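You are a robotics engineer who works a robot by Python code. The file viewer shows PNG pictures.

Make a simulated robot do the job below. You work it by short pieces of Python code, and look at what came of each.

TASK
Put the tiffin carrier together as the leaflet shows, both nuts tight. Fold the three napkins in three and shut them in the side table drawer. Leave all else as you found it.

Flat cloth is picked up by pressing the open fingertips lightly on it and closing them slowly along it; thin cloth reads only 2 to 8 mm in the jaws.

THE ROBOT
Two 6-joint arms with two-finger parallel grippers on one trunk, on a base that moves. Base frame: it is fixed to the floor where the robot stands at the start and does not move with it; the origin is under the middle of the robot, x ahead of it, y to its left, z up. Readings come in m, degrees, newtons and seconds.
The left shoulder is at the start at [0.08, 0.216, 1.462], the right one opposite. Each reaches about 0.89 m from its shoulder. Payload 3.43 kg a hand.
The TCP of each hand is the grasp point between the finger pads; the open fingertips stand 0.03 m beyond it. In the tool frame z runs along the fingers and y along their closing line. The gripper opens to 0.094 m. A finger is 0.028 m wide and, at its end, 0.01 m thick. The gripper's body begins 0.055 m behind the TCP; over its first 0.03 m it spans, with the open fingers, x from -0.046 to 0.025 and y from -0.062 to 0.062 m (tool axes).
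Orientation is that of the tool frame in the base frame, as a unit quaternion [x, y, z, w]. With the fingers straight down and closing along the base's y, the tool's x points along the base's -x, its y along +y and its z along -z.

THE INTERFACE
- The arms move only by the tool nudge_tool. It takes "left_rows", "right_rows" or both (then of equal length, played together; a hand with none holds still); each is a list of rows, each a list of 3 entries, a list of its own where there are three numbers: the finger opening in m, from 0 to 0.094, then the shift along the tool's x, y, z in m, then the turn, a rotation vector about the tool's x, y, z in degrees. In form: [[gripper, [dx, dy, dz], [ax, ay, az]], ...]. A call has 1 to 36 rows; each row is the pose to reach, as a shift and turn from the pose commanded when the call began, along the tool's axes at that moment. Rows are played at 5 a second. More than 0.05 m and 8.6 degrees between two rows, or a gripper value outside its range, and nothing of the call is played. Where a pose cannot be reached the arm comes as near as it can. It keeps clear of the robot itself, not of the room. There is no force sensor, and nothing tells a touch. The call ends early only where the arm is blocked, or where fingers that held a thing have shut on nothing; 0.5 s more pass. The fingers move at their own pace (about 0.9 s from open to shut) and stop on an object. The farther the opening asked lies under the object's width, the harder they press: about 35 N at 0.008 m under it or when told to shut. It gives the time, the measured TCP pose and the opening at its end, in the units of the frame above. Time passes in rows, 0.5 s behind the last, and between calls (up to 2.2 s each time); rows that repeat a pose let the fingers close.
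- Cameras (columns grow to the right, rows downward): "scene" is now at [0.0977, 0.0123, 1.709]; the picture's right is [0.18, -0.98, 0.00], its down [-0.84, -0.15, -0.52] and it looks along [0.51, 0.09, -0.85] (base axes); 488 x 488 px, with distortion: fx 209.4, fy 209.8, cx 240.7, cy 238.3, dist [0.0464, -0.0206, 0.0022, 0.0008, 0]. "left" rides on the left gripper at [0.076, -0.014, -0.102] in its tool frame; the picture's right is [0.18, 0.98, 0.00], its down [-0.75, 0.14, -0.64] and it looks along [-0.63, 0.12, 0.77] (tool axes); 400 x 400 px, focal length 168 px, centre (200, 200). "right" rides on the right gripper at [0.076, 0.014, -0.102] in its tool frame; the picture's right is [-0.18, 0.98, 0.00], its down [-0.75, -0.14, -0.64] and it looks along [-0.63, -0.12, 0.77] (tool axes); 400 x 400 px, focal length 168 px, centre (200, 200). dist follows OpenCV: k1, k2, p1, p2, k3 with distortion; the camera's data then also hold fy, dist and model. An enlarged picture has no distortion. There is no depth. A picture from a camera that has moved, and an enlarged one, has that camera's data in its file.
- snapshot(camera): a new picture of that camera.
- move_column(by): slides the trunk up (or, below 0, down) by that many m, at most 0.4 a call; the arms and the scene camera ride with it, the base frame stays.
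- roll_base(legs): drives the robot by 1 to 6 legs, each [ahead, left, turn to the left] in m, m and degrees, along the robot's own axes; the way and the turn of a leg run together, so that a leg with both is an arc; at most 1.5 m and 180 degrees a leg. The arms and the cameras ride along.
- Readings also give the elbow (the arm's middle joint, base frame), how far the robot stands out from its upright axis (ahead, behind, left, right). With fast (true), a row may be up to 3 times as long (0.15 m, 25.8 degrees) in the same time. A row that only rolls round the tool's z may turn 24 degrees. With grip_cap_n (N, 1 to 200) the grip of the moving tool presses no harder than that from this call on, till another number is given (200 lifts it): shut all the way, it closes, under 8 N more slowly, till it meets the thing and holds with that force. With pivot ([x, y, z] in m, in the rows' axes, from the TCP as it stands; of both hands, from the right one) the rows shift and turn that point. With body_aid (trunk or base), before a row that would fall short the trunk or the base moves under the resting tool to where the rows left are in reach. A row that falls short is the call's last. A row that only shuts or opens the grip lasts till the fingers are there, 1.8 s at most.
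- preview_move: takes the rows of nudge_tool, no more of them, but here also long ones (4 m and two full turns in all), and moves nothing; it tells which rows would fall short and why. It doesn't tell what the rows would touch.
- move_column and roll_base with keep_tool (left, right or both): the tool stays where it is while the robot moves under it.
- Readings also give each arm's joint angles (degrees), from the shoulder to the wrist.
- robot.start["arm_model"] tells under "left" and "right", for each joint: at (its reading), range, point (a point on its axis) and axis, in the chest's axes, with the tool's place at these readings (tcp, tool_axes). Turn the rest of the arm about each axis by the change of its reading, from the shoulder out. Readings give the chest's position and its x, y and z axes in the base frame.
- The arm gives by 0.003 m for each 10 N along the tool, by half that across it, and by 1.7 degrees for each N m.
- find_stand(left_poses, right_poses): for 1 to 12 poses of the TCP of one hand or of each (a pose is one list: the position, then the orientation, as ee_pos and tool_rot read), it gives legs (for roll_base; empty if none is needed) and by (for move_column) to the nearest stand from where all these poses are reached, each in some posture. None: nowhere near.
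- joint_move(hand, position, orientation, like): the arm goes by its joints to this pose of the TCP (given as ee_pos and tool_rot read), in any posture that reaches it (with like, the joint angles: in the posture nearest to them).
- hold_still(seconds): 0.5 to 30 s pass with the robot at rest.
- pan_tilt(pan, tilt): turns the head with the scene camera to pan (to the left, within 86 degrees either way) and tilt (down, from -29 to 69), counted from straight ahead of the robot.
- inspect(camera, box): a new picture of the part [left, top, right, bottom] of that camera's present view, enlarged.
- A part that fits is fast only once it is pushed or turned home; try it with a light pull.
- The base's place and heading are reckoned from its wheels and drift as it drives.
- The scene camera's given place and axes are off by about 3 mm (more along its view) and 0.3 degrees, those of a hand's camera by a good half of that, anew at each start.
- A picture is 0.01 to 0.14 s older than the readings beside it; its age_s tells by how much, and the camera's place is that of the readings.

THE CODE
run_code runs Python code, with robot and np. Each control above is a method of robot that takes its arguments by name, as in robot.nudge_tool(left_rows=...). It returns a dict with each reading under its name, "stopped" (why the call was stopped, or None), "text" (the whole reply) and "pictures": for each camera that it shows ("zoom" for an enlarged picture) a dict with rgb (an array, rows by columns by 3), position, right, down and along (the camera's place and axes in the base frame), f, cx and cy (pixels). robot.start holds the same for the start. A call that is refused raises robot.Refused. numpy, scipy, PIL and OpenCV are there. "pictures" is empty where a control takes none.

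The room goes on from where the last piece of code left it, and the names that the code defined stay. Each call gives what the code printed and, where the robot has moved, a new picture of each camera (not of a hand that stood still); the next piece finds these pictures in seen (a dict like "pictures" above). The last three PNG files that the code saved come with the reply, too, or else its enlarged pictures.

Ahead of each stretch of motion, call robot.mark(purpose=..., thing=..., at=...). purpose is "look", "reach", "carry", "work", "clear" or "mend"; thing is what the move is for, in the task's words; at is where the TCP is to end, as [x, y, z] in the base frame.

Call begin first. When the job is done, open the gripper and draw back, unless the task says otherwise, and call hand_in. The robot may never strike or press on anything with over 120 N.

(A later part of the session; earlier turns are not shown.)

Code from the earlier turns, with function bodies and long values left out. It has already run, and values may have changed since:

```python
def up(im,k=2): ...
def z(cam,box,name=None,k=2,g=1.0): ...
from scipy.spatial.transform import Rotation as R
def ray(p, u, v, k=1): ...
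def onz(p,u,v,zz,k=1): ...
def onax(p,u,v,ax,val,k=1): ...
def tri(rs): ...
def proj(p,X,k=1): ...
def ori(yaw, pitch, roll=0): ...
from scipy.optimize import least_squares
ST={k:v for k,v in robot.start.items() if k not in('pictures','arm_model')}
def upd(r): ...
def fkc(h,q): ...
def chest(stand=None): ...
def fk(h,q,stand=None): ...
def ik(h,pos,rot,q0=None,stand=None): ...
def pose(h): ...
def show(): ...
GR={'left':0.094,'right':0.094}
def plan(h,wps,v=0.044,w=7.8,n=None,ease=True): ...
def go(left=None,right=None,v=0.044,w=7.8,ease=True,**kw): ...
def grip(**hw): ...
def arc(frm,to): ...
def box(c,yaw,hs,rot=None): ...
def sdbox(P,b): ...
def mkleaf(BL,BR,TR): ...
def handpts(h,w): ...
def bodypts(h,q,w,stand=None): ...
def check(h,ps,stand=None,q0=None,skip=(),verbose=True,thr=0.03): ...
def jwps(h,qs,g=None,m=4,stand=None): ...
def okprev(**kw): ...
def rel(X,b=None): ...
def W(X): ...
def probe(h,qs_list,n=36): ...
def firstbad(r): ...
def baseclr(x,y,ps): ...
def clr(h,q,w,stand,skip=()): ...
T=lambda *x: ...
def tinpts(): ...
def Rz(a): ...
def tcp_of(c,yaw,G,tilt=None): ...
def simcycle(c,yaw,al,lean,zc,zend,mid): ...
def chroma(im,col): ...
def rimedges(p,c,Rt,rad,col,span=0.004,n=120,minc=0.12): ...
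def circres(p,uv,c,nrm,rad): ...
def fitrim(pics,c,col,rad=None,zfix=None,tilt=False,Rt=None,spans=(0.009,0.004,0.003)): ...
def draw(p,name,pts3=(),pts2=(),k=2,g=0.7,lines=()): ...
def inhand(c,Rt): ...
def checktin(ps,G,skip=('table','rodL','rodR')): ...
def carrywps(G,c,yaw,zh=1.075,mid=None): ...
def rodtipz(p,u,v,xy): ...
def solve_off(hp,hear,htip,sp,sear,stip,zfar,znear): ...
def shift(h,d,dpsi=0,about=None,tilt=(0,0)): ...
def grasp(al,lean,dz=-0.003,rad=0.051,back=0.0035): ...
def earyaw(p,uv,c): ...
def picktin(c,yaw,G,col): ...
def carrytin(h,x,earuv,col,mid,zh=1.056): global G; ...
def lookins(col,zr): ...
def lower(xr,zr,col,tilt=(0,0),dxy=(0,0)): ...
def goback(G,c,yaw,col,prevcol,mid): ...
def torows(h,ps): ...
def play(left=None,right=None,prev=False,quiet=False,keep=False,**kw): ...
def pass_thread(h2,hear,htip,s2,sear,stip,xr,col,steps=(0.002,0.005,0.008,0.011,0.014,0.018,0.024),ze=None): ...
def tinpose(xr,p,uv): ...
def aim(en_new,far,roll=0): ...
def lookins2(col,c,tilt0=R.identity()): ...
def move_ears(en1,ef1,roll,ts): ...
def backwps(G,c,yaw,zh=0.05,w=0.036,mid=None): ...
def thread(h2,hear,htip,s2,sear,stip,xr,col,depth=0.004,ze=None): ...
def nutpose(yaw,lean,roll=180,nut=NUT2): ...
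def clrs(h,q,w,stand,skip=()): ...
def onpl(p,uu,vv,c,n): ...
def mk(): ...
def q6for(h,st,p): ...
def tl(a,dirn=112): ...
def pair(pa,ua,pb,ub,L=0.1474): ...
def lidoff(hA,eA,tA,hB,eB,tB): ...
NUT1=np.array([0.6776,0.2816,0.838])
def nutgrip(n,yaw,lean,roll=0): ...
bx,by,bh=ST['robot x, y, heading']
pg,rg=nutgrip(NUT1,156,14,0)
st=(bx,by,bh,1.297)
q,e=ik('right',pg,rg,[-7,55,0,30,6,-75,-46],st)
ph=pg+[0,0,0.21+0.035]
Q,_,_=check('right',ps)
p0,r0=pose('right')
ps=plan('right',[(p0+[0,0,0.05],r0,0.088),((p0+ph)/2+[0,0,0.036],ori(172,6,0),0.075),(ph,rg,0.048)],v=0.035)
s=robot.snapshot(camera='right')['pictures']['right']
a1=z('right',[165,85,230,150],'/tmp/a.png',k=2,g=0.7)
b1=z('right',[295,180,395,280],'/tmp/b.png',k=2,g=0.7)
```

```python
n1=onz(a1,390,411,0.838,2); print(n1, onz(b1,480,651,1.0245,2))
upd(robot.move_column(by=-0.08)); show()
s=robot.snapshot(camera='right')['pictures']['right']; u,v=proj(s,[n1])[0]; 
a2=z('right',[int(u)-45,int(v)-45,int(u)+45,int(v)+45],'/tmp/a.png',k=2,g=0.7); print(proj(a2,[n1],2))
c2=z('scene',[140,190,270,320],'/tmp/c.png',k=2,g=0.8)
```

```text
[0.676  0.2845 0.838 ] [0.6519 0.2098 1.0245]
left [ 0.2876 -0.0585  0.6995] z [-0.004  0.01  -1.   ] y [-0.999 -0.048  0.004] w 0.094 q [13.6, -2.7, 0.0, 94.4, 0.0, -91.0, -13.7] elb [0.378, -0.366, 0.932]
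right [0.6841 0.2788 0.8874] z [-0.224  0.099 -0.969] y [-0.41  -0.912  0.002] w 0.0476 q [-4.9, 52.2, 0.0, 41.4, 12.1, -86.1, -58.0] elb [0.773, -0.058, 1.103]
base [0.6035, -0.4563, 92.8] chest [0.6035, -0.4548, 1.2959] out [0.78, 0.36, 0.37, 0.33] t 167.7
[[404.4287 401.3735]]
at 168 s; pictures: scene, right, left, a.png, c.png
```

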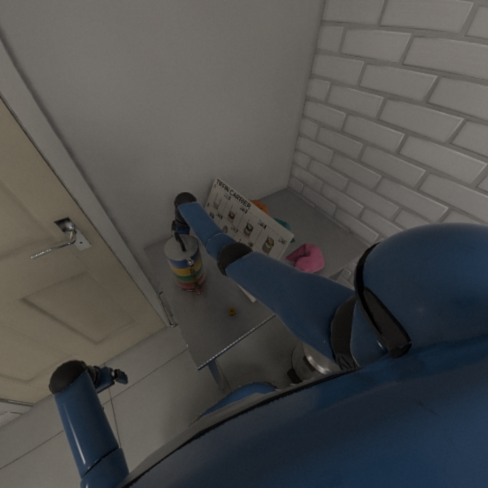

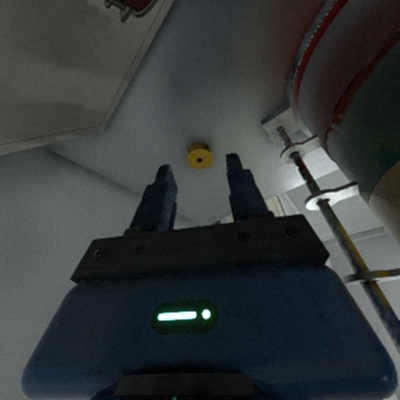

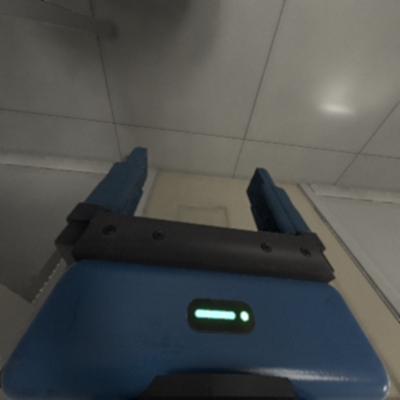

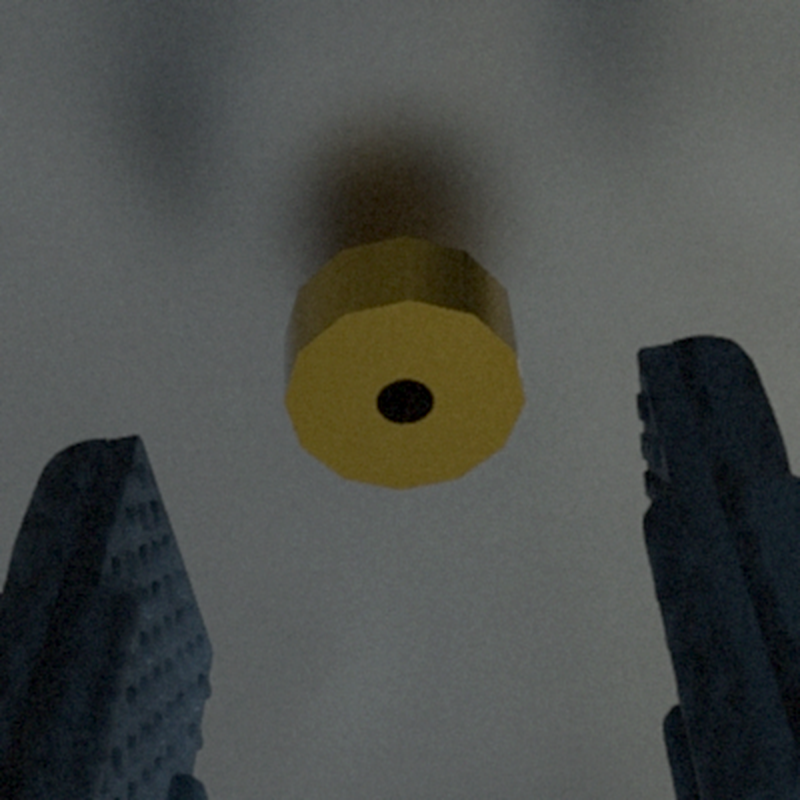

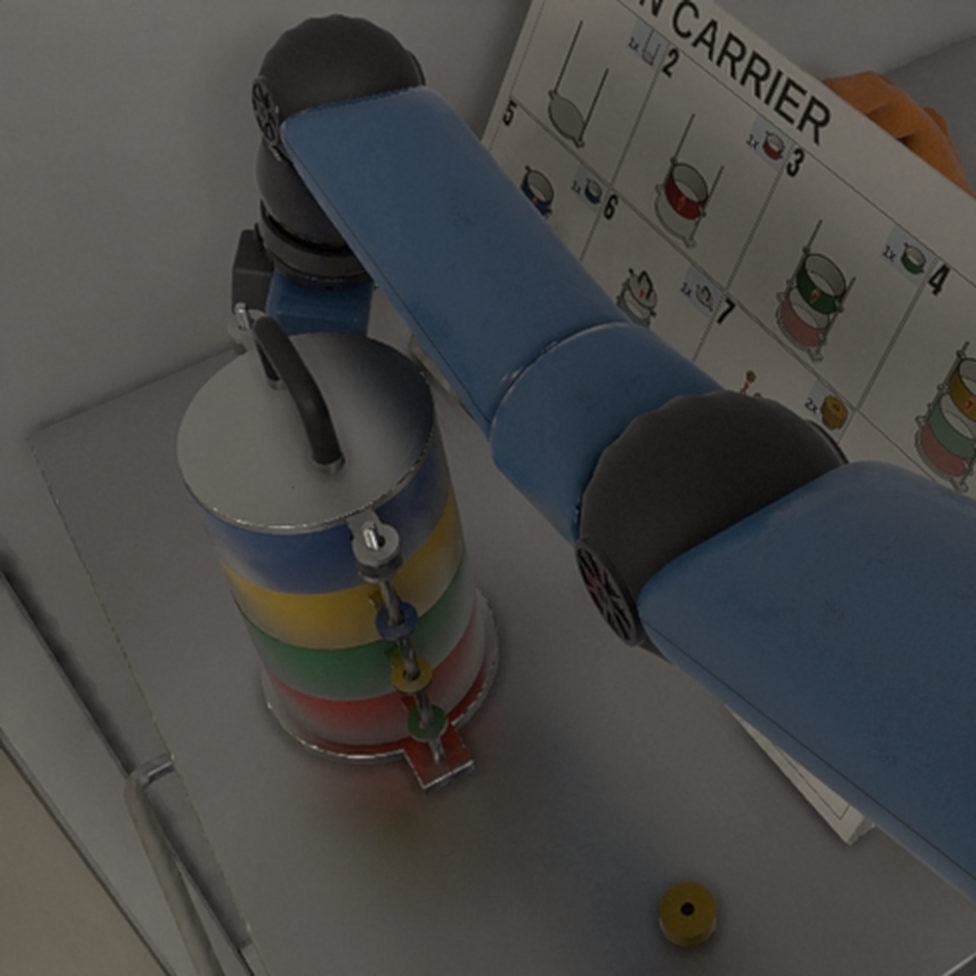

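```python
pg,rg=nutgrip(n1,156,14,0); pg=pg+[0,0,0.0005]
ps=plan('right',[(pg,rg,0.044)],v=0.02); check('right',ps)
play(right=ps)
grip(right=0.012); show()
a3=z('right',[150,140,250,240],'/tmp/a.png',k=2,g=0.7); print(proj(a3,[n1],2))
```

```text
right 3 rows, ik err 0.0 q end [ -5.  56.   0.  28.  12. -77. -60.] min [ -5.  53.   0.  28.  12. -84. -60.] max [ -5.  56.   0.  38.  12. -77. -59.] step 7.0
   near: {('hand', 'table'): (0.002, 2), ('hand', 'rodL'): (0.014, 0), ('hand', 'stack'): (0.026, 0), ('fore', 'stack'): (0.015, 2)}
right 3 rows; off mm [-0.  -0.4 -0.9] deg [-0.02  0.22 -0.19] w 0.0445
{'right': 0.0242} None
left [ 0.2876 -0.0584  0.6991] z [-0.004  0.01  -1.   ] y [-0.999 -0.048  0.004] w 0.094 q [13.6, -2.6, 0.0, 94.3, 0.0, -91.0, -13.7] elb [0.378, -0.366, 0.932]
right [0.6811 0.2821 0.8536] z [-0.224  0.099 -0.969] y [-0.41  -0.912  0.002] w 0.0242 q [-5.1, 55.6, 0.0, 28.6, 12.3, -76.9, -59.9] elb [0.77, -0.048, 1.122]
base [0.6035, -0.4563, 92.8] chest [0.6034, -0.4547, 1.2959] out [0.78, 0.36, 0.37, 0.33] t 169.7
[[420.5407 342.4383]]
at 170 s; pictures: scene, right, a.png
```

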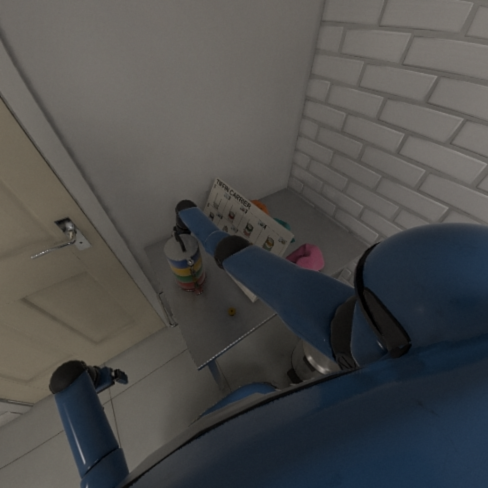

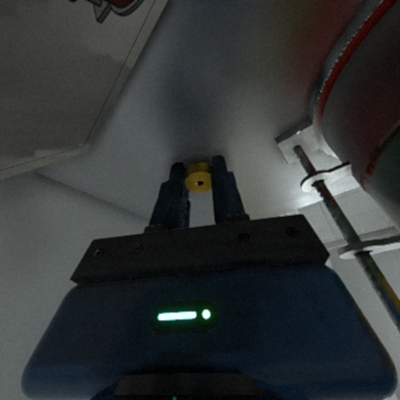

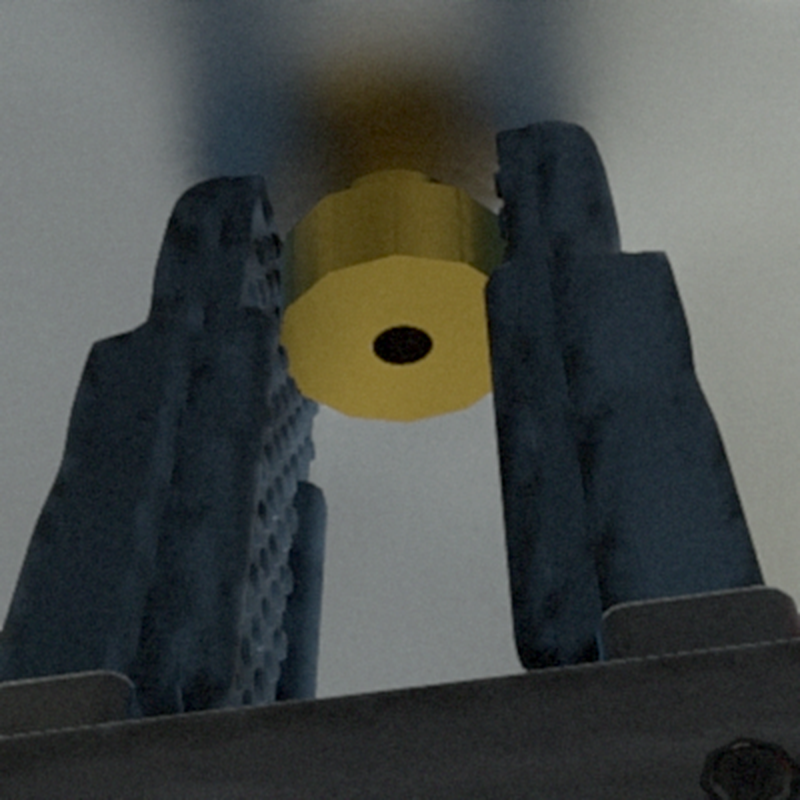

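```python
p,r=pose('right'); nt=onz(a3,402,344,0.838,2); NT={'right':r.inv().apply(nt-p)}; NA={'right':r.inv().apply([0,0,1])}; print(nt,NT,NA)
RG={'right':r}
FAR=np.array([0.653,0.209,1.0245])
robot.mark(purpose='carry',thing='nut',at=[0.657,0.207,1.06])
upd(robot.move_column(by=0.21)); show()
def nutat(h,bot,th):
    r=Rz(th)*RG[h]; return np.array(bot)+[0,0,0.020]-r.apply(NT[h]),r
q=np.array(ST['right_joint angles'])
for th in range(0,131,10):
    q,e=ik('right',*nutat('right',FAR,th),q)
print(q.round(0),e)
for th in range(110,-231,-20):
    q,e=ik('right',*nutat('right',FAR,th),q); print(th,q.round(0),round(e,4),clrs('right',q,0.025,None,skip=('rodL',)))
s=robot.snapshot(camera='right')['pictures']['right']; u,v=proj(s,[FAR])[0]; print(u,v)
b2=z('right',[int(u)-45,int(v)-45,int(u)+45,int(v)+45],'/tmp/b.png',k=2,g=0.8); print(proj(b2,[FAR],2))
a4=z('right',[150,140,250,240],'/tmp/a.png',k=2,g=0.7)
```

```text
[0.677  0.2862 0.838 ] {'right': array([-0.0015, -0.0021,  0.0165])} {'right': array([-0.2453,  0.0018, -0.9695])}
left [ 0.2875 -0.0588  0.9082] z [-0.004  0.01  -1.   ] y [-0.999 -0.048  0.004] w 0.094 q [13.6, -2.7, 0.0, 94.1, 0.0, -90.7, -13.7] elb [0.379, -0.367, 1.143]
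right [0.6817 0.2818 1.063 ] z [-0.223  0.098 -0.97 ] y [-0.41  -0.912  0.001] w 0.0242 q [-5.1, 55.3, 0.0, 29.0, 12.3, -77.0, -59.9] elb [0.771, -0.048, 1.331]
base [0.6035, -0.4564, 92.8] chest [0.6033, -0.4541, 1.5065] out [0.78, 0.36, 0.37, 0.33] t 172.9
[ -14.   66.    0.    7.   -2.  -85. -172.] 0.02724967294286512
110 [ -11.   63.    0.   12.    4.  -88. -162.] 0.0064 {'hand-stack': 0.024, 'hand-handle': 0.02}
90 [ -10.   63.    0.   12.    8.  -87. -145.] 0.0003 {'hand-stack': 0.023, 'hand-handle': 0.016}
70 [  -8.   68.    0.    2.   12.  -79. -128.] 0.0071 {'hand-stack': 0.021, 'hand-handle': 0.016}
50 [  -8.   67.    0.    2.   14.  -77. -110.] 0.0189 {'hand-stack': 0.02, 'hand-handle': 0.023}
30 [ -7.  67.   0.   2.  15. -75. -91.] 0.032 {'hand-stack': 0.021, 'hand-handle': 0.034}
10 [ -8.  67.   0.   2.  15. -72. -71.] 0.0449 {'hand-stack': 0.023, 'hand-handle': 0.038}
-10 [ -9.  67.   0.   2.  12. -70. -49.] 0.0559 {'hand-stack': 0.028}
-30 [-11.  67.   0.   2.   7. -68. -25.] 0.0635 {'hand-stack': 0.035}
-50 [-13.  67.   0.   2.   0. -67.   0.] 0.0659 {}
-70 [-15.  67.   0.   2.  -6. -68.  25.] 0.0627 {}
-90 [-17.  67.   0.   2. -11. -70.  49.] 0.0545 {'hand-stack': 0.034}
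-110 [-18.  67.   0.   2. -14. -72.  71.] 0.043 {'hand-stack': 0.025}
-130 [-18.  67.   0.   2. -15. -74.  91.] 0.0299 {'hand-stack': 0.019, 'hand-handle': 0.034}
-150 [-18.  67.   0.   2. -14. -77. 110.] 0.017 {'hand-stack': 0.017, 'hand-handle': 0.03}
-170 [-17.  68.   0.   2. -12. -79. 128.] 0.0054 {'hand-stack': 0.017, 'hand-handle': 0.019}
-190 [-16.  63.   0.  12.  -9. -87. 144.] 0.0015 {'hand-stack': 0.02, 'hand-handle': 0.014}
-210 [-14.  63.   0.  12.  -5. -88. 162.] 0.0071 {'hand-stack': 0.024, 'hand-handle': 0.014}
-230 [-11.  65.   0.   8.   2. -86. 172.] 0.0265 {'hand-stack': 0.025, 'hand-handle': 0.016}
292.4881829134241 139.83593875413786
[[404.9271 407.8368]]
at 173 s; pictures: scene, right, left, b.png, a.png
```

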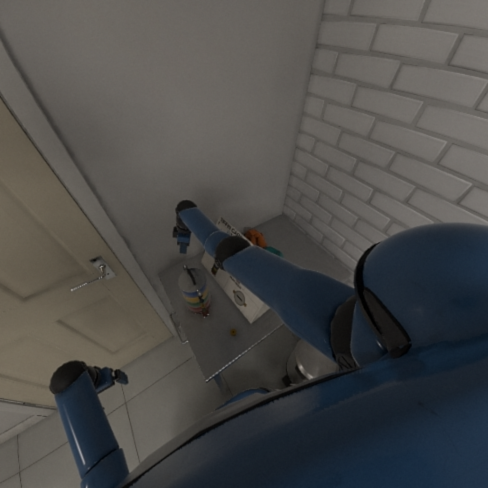

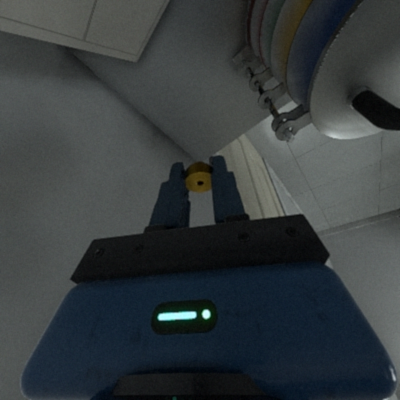

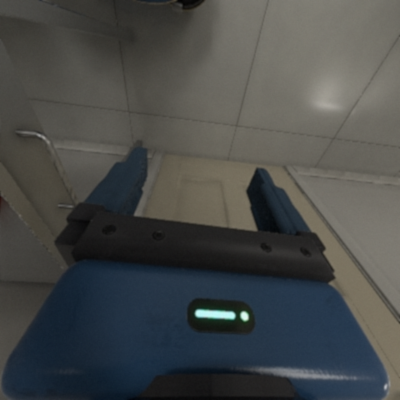

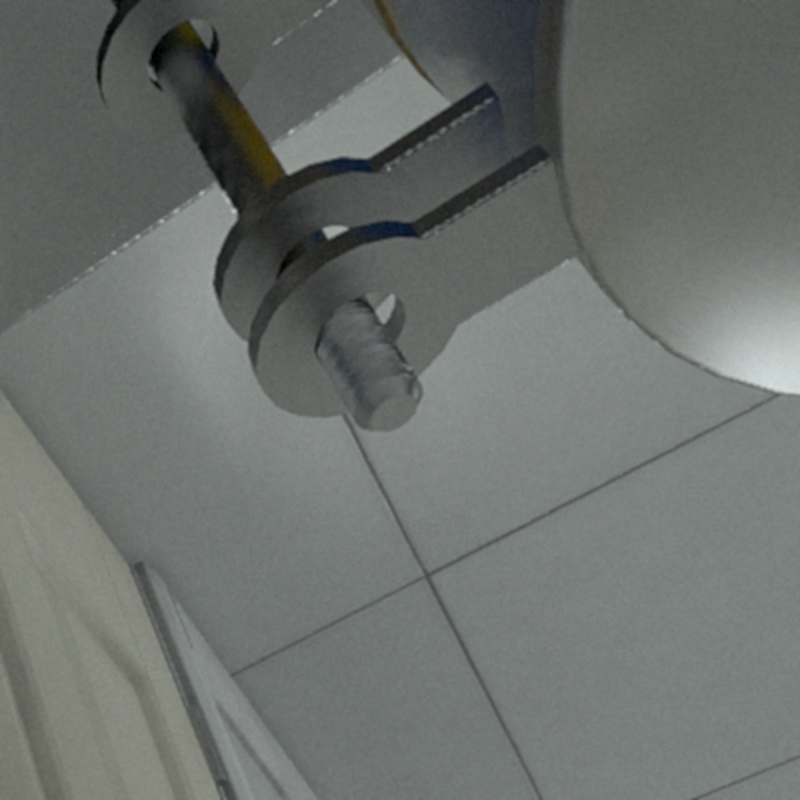

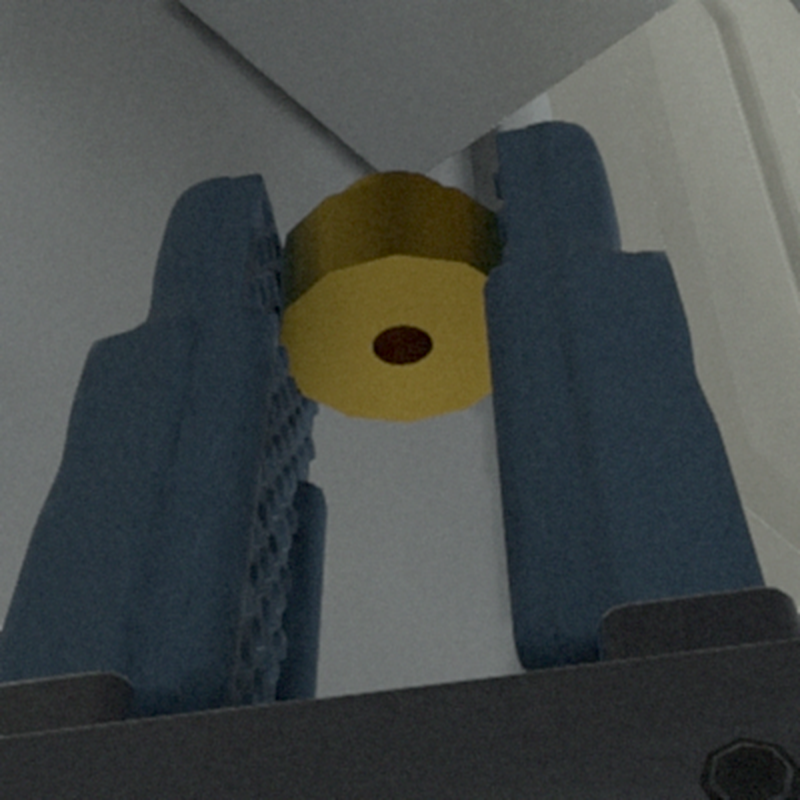

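```python
print(T((b1,480,651),(b2,392,411)), onz(b2,392,411,1.0245,2))
print(T((a1,390,411),(a2,404,401)))
q=np.array(ST['right_joint angles'])
for th in range(0,101,10):
    q,e=ik('right',*nutat('right',FAR,th),q)
for th in range(100,-231,-20):
    q,e=ik('right',*nutat('right',FAR,th),q); print(th,q.round(0),round(e,4),clrs('right',q,0.025,None,skip=('rodL',)))
```

```text
(array([0.6537, 0.2101, 1.0248]), [5.70460312993608e-06, 5.704603129955924e-06]) [0.6534 0.21   1.0245]
(array([0.6759, 0.2846, 0.8378]), [2.1428831535698075e-05, 2.1428831535509925e-05])
100 [ -10.   63.    0.   12.    6.  -88. -154.] 0.0038 {'hand-stack': 0.023, 'hand-handle': 0.019}
80 [  -9.   68.    0.    2.   10.  -80. -137.] 0.0021 {'hand-stack': 0.022, 'hand-handle': 0.014}
60 [  -8.   67.    0.    2.   13.  -78. -119.] 0.0128 {'hand-stack': 0.021, 'hand-handle': 0.019}
40 [  -7.   67.    0.    2.   15.  -76. -101.] 0.0254 {'hand-stack': 0.021, 'hand-handle': 0.029}
20 [ -8.  67.   0.   2.  15. -74. -81.] 0.0385 {'hand-stack': 0.022, 'hand-handle': 0.036}
0 [ -8.  67.   0.   2.  13. -71. -60.] 0.0507 {'hand-stack': 0.025}
-20 [-10.  67.   0.   2.   9. -69. -37.] 0.0603 {'hand-stack': 0.031}
-40 [-12.  67.   0.   2.   3. -68. -13.] 0.0654 {'hand-stack': 0.038}
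-60 [-14.  67.   0.   2.  -3. -67.  13.] 0.065 {}
-80 [-16.  67.   0.   2.  -9. -69.  38.] 0.0592 {'hand-stack': 0.039}
-100 [-18.  67.   0.   2. -13. -71.  60.] 0.0491 {'hand-stack': 0.029}
-120 [-18.  67.   0.   2. -15. -73.  81.] 0.0366 {'hand-stack': 0.021, 'hand-handle': 0.037}
-140 [-18.  67.   0.   2. -15. -76. 101.] 0.0233 {'hand-stack': 0.017, 'hand-handle': 0.032}
-160 [-18.  67.   0.   2. -13. -78. 119.] 0.0109 {'hand-stack': 0.017, 'hand-handle': 0.024}
-180 [-17.  57.   0.  24. -10. -91. 134.] 0.0 {'hand-stack': 0.019, 'hand-handle': 0.015}
-200 [-15.  63.   0.  12.  -7. -87. 153.] 0.0047 {'hand-stack': 0.022, 'hand-handle': 0.013}
-220 [-14.  63.   0.  12.  -2. -88. 171.] 0.0084 {'hand-stack': 0.024, 'hand-handle': 0.016}
at 173 s; pictures: none, as the robot has not moved
```

```python
FAR=np.array([0.6536,0.2101,1.0247])
for th in range(90,-201,-15):
    q,e=ik('right',*nutat('right',FAR,th),[-12,40,0,55,0,-95,-60-th]); print(th,q.round(0),round(e,4),clrs('right',q,0.025,None,skip=('rodL',)))
```

```text
90 [ -10.   63.    0.   12.    8.  -87. -145.] 0.0008 {'hand-stack': 0.023, 'hand-handle': 0.017}
75 [  -9.   54.    0.   31.   11.  -94. -129.] 0.0 {'hand-stack': 0.023, 'hand-handle': 0.013}
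60 [  -8.   49.    0.   40.   13.  -96. -114.] 0.0 {'hand-stack': 0.02, 'hand-handle': 0.012}
45 [ -8.  45.   0.  48.  14. -96. -99.] 0.0 {'hand-stack': 0.017, 'hand-handle': 0.014}
30 [ -8.  42.   0.  55.  14. -95. -84.] 0.0 {'hand-stack': 0.016, 'hand-handle': 0.018}
15 [ -8.  38.   0.  61.  13. -94. -69.] 0.0 {'hand-stack': 0.016, 'hand-handle': 0.014}
0 [ -9.  36.   0.  65.  12. -93. -53.] 0.0 {'hand-stack': 0.016, 'hand-handle': 0.011}
-15 [-10.  34.   0.  69.   9. -91. -37.] 0.0 {'hand-stack': 0.016, 'hand-handle': 0.011}
-30 [-11.  33.   0.  71.   5. -90. -21.] 0.0 {'hand-stack': 0.016, 'hand-handle': 0.014}
-45 [-12.  32.   0.  72.   1. -90.  -5.] 0.0 {'hand-stack': 0.017, 'hand-handle': 0.02}
-60 [-14.  32.   0.  72.  -3. -90.  11.] 0.0 {'hand-stack': 0.019, 'hand-handle': 0.023}
-75 [-15.  33.   0.  70.  -6. -90.  27.] 0.0 {'hand-stack': 0.019, 'hand-handle': 0.02}
-90 [-17.  35.   0.  67. -10. -91.  43.] 0.0 {'hand-stack': 0.017, 'hand-handle': 0.015}
-105 [-18.  37.   0.  63. -12. -93.  58.] 0.0 {'hand-stack': 0.016, 'hand-handle': 0.014}
-120 [-18.  40.   0.  58. -14. -94.  74.] 0.0 {'hand-stack': 0.016, 'hand-handle': 0.014}
-135 [-18.  43.   0.  52. -14. -95.  89.] 0.0 {'hand-stack': 0.016, 'hand-handle': 0.018}
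-150 [-18.  47.   0.  44. -14. -95. 104.] 0.0 {'hand-stack': 0.016, 'hand-handle': 0.022}
-165 [-17.  52.   0.  35. -12. -94. 119.] 0.0 {'hand-stack': 0.017, 'hand-handle': 0.018}
-180 [-17.  58.   0.  23. -10. -91. 134.] 0.0 {'hand-stack': 0.019, 'hand-handle': 0.016}
-195 [-16.  63.   0.  12.  -8. -87. 149.] 0.0037 {'hand-stack': 0.022, 'hand-handle': 0.014}
at 173 s; pictures: none, as the robot has not moved
```

```python
p0,r0=pose('right')
ph,rh=nutat('right',FAR+[0,0,0.02],68)
ps=plan('right',[((p0+ph)/2+[0,0.005,0.012],Rz(34)*r0),(ph,rh)],v=0.03,w=7.5); check('right',ps); 
if okprev(right=ps):
    robot.mark(purpose='carry',thing='nut',at=ph.round(3).tolist())
    play(right=ps); show()
    s=robot.snapshot(camera='right')['pictures']['right']; print(proj(s,[FAR]))
    b3=z('right',[160,125,240,205],'/tmp/b.png',k=2,g=0.8); print(proj(b3,[FAR],2))
    s=robot.snapshot(camera='scene')['pictures']['scene']; u,v=proj(s,[FAR+[0,0,0.015]])[0]
    c3=z('scene',[int(u)-25,int(v)-25,int(u)+25,int(v)+25],'/tmp/c.png',k=2,g=0.7); print(proj(c3,[FAR],2))
```

```text
right 11 rows, ik err 0.0 q end [  -8.   51.    0.   41.   12.  -99. -122.] min [  -8.   51.    0.   30.   12.  -99. -122.] max [ -5.  55.   0.  41.  14. -78. -64.] step 6.0
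   near: {('hand', 'rodL'): (0.023, 10), ('hand', 'handle'): (0.018, 10)}
11 rows: every row is in reach
right 11 rows; off mm [0.2 0.1 0.1] deg [0.08 0.13 0.11] w 0.0242
left [ 0.2876 -0.0588  0.9088] z [-0.004  0.01  -1.   ] y [-0.999 -0.048  0.004] w 0.094 q [13.6, -2.7, 0.0, 94.2, 0.0, -90.8, -13.7] elb [0.379, -0.367, 1.143]
right [0.6591 0.2125 1.0804] z [-0.178 -0.17  -0.969] y [ 0.694 -0.72  -0.001] w 0.0242 q [-8.2, 50.8, 0.0, 41.0, 12.0, -99.4, -121.6] elb [0.756, -0.066, 1.307]
base [0.6035, -0.4563, 92.8] chest [0.6035, -0.4545, 1.5065] out [0.74, 0.36, 0.37, 0.33] t 175.8
[[196.5718 153.6306]]
[[366.2136 286.7505]]
[[515.6425 545.1259]]
at 176 s; pictures: scene, right, b.png, c.png
```

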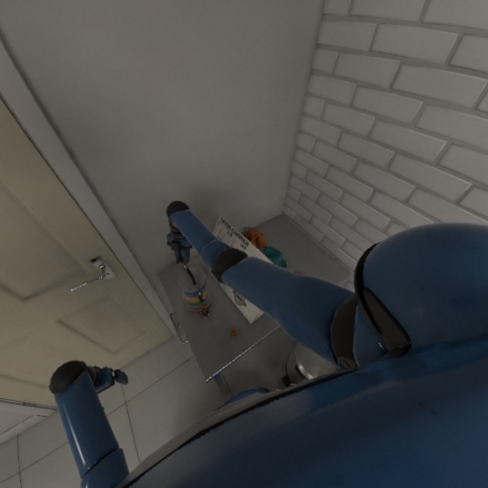

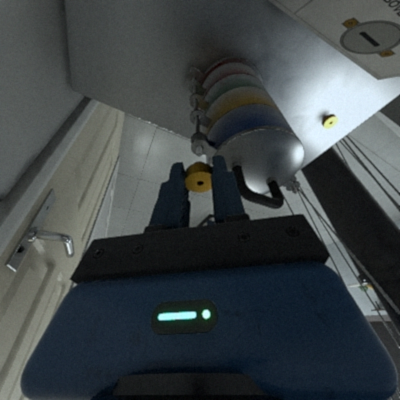

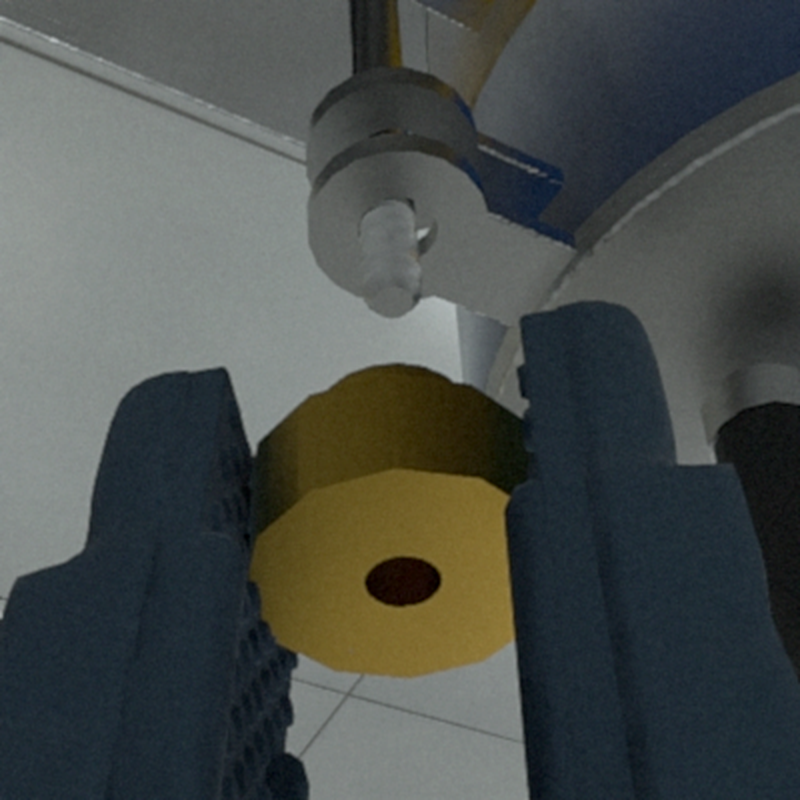

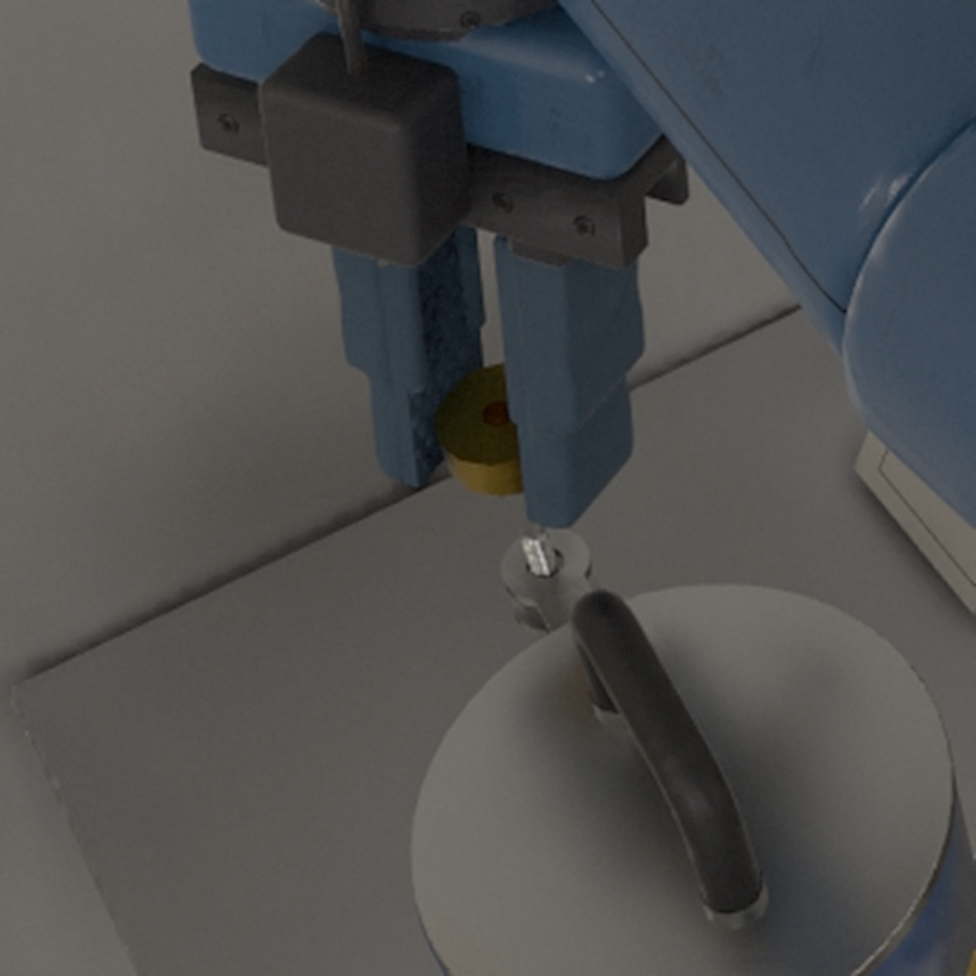

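```python
p,r=pose('right'); R0=RG['right']
pT=np.array([0.6811,0.2821,0.8536])
obs=[(b1,480,651,R0,0),(b2,392,411,R0,0),(b3,391,300,r,0),(a1,390,411,R0,1),(a2,404,401,R0,1),(a3,402,344,R0,2)]
def cray(pic,u,v,Rt,x):
    o,d=ray(pic,u,v,2); d=np.array(d)/np.linalg.norm(d)
    return np.array(o)+Rt.apply(x[:3]), (Rt*R.from_rotvec(x[3:6])*Rt.inv()).apply(d)
def res(x):
    P=x[6:].reshape(-1,3); out=[x[:3]/0.0017,x[3:6]/np.radians(0.17)]
    for pic,u,v,Rt,i in obs:
        o,d=cray(pic,u,v,Rt,x); e=P[i]-o; out.append((e-(e@d)*d)/0.0003)
    g=R0.inv().apply(P[2]-pT); out.append([g[1]/0.0002,(P[2][2]-P[1][2])/0.0003,(P[1][2]-0.838)/0.002])
    return np.concatenate(out)
s=least_squares(res,np.r_[np.zeros(6),FAR,n1,n1]); x=s.x; cov=np.linalg.inv(s.jac.T@s.jac)
print((x[:3]*1000).round(2),np.degrees(x[3:6]).round(2)); print(x[6:].reshape(-1,3)); print((np.sqrt(np.diag(cov))*1000).round(1)); print(s.fun.round(1))
print('nut in tool',R0.inv().apply(x[12:15]-pT))
print('rel now: nut top - rod',p+r.apply(R0.inv().apply(x[12:15]-pT))-x[6:9])
print('scene nut top',proj(c3,[p+r.apply(R0.inv().apply(x[12:15]-pT)),x[6:9]],2))
```

```text
[ 2.24  1.39 -0.18] [ 0.04  0.08 -0.13]
[[0.6561 0.2078 1.0245]
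 [0.6782 0.2819 0.8385]
 [0.6794 0.283  0.8386]]
[0.6 0.5 1.4 2.3 2.7 2.8 0.5 0.4 1.5 1.  0.6 1.5 1.5 0.7 1.5]
[ 1.3  0.8 -0.1  0.2  0.5 -0.8 -0.1  0.   0.3  0.8 -0.1 -0.8 -0.8  0.1  0.5  0.2 -0.3 -0.2 -0.2  0.3  0.3 -0.4 -0.9 -0.1 -0.6  0.1  0.3]
nut in tool [ 0.0018 -0.0001  0.015 ]
rel now: nut top - rod [0.0015 0.0035 0.0409]
scene nut top [[493.4542 423.3991]
 [530.1933 549.0074]]
at 176 s; pictures: none, as the robot has not moved
```

```python
CAMX={'right':x[:6].copy()}
NT['right']=R0.inv().apply(x[12:15]-pT); FAR=x[6:9].copy()
pa,ra=nutat('right',FAR+[0,0,0.006],68); pb,rb=nutat('right',FAR+[0,0,-0.003],68)
ps=[(pa+[0,0,0.005],ra,0.012),(pa,ra,0.012),((pa+pb)/2,ra,0.012),(pb+[0,0,0.002],ra,0.012),(pb,rb,0.012)]
play(right=ps,keep=True)
def nutnow(h):
    p,r=pose(h); return p+r.apply(NT[h])-[0,0,0.02]
print(nutnow('right')-FAR)
b4=z('right',[160,125,240,205],'/tmp/b.png',k=2,g=0.8)
c4=z('scene',[int(u)-25,int(v)-25,int(u)+25,int(v)+25],'/tmp/c.png',k=2,g=0.7)
```

```text
right 5 rows; off mm [0.1 0.6 0.5] deg [ 0.2  -0.21 -0.02] w 0.0242
[ 0.0002  0.0007 -0.0026]
at 177 s; pictures: scene, right, b.png, c.png
```

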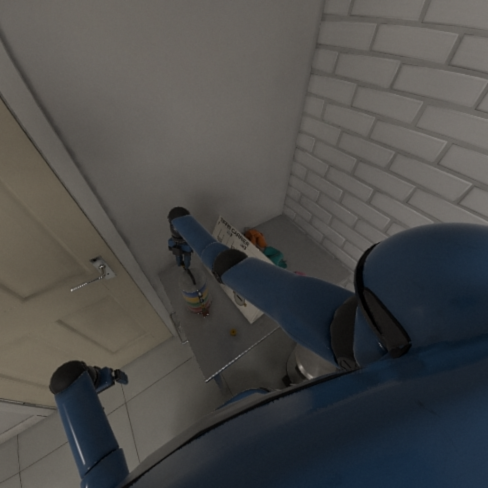

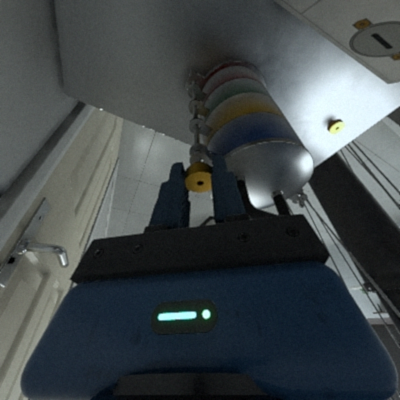

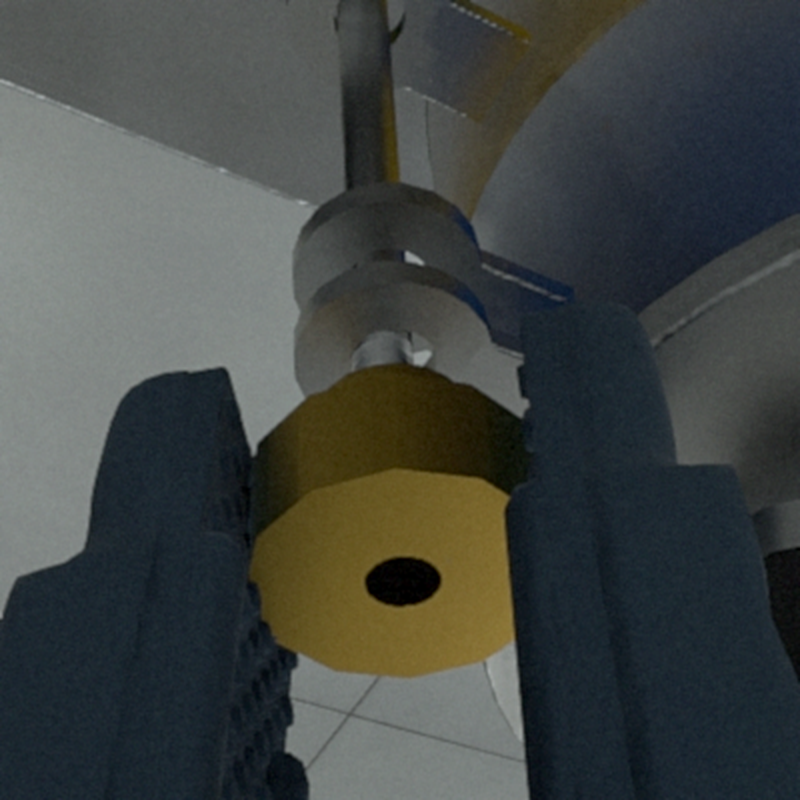

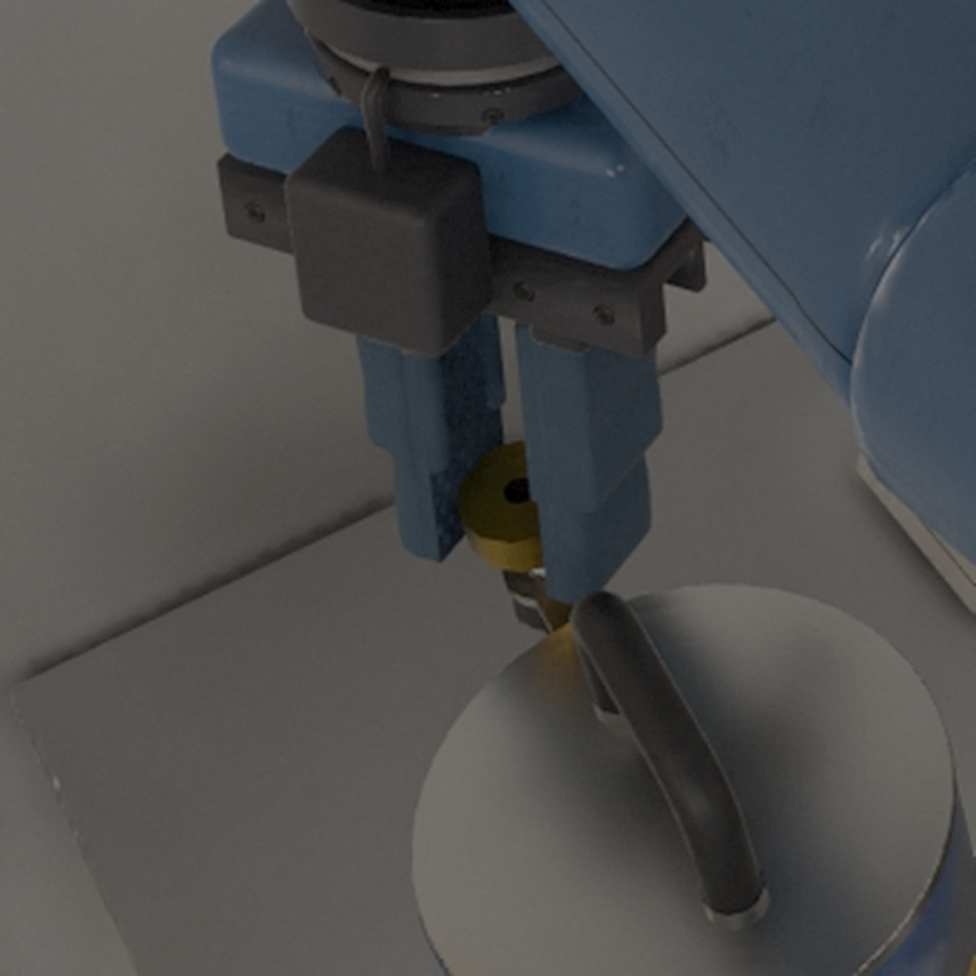

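```python
robot.mark(purpose='work',thing='nut',at=nutat('right',FAR+[0,0,-0.005],-50)[0].round(3).tolist())
def stroke(h,rod,th0,th1,d0,d1,g=0.012,step=8):
    n=int(np.ceil(abs(th1-th0)/step))
    return [(*nutat(h,rod+[0,0,-(d0+(d1-d0)*i/n)],th0+(th1-th0)*i/n),g) for i in range(1,n+1)]
ps=[(*nutat('right',FAR+[0,0,-0.0045],68),0.012)]+stroke('right',FAR,68,-20,0.0045,0.005)
play(right=ps,keep=True); print(nutnow('right')-FAR)
b4=z('right',[160,125,240,205],'/tmp/b.png',k=2,g=0.8)
c4=z('scene',[int(u)-25,int(v)-25,int(u)+25,int(v)+25],'/tmp/c.png',k=2,g=0.7)
```

```text
right 12 rows; off mm [-0.2 -1.7  0.2] deg [-0.15 -0.18  0.06] w 0.0242
[-0.0002 -0.0018 -0.0049]
at 180 s; pictures: scene, right, b.png, c.png
```

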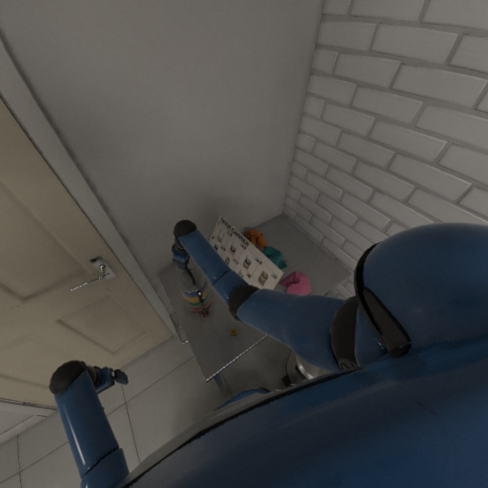

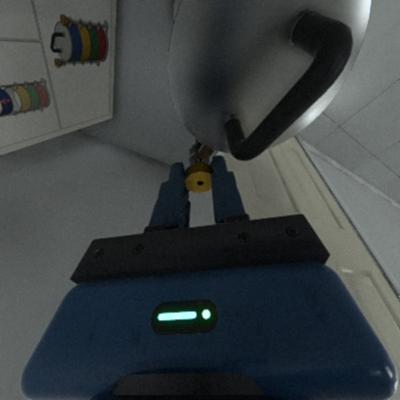

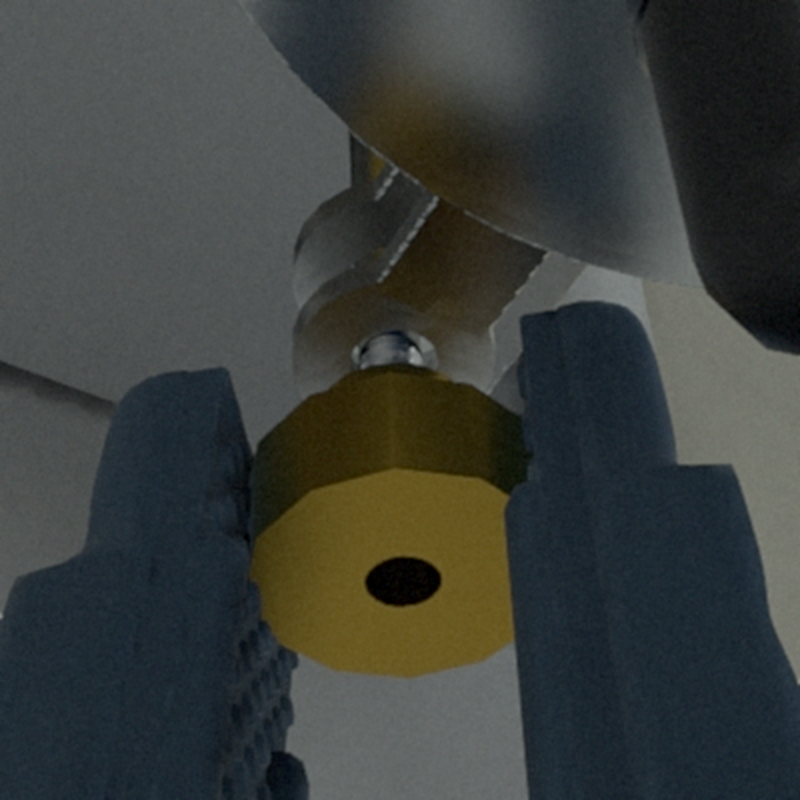

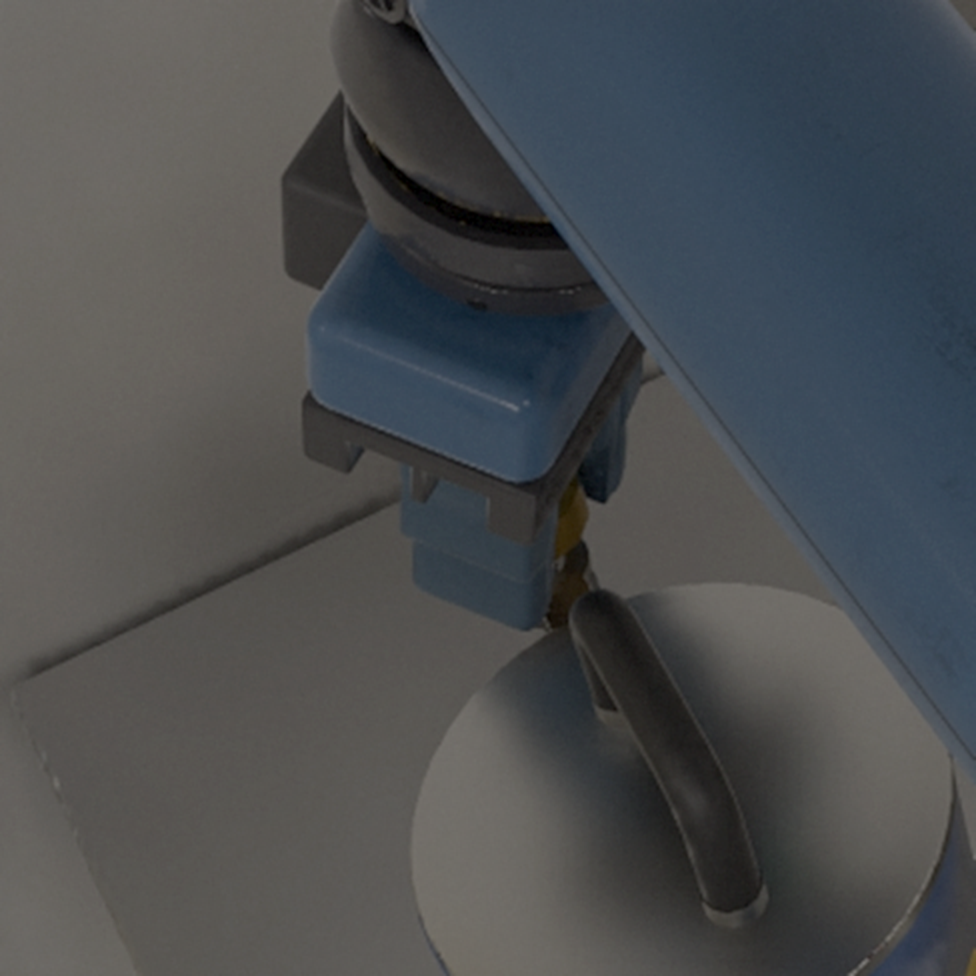

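```python
ps=stroke('right',FAR,-20,-164,0.0055,0.008)
play(right=ps,keep=True); print(nutnow('right')-FAR); show()
b5=z('right',[160,125,240,205],'/tmp/b.png',k=2,g=0.8)
c5=z('scene',[int(u)-25,int(v)-25,int(u)+25,int(v)+25],'/tmp/c.png',k=2,g=0.7)
```

```text
right 18 rows; off mm [-1.2  1.6  0.7] deg [ 0.33 -0.1   0.04] w 0.0242
[-0.0012  0.0017 -0.0073]
left [ 0.2871 -0.0584  0.9085] z [-0.004  0.01  -1.   ] y [-0.999 -0.048  0.004] w 0.094 q [13.6, -2.7, 0.0, 94.2, 0.0, -90.8, -13.7] elb [0.379, -0.367, 1.143]
right [0.653  0.2098 1.0522] z [ 0.245 -0.027 -0.969] y [0.142 0.99  0.008] w 0.0242 q [-17.2, 49.6, 0.0, 38.3, -12.7, -94.2, 117.9] elb [0.712, -0.082, 1.3]
base [0.6035, -0.4563, 92.8] chest [0.6028, -0.4536, 1.5065] out [0.72, 0.36, 0.37, 0.33] t 183.8
at 184 s; pictures: scene, right, b.png, c.png
```

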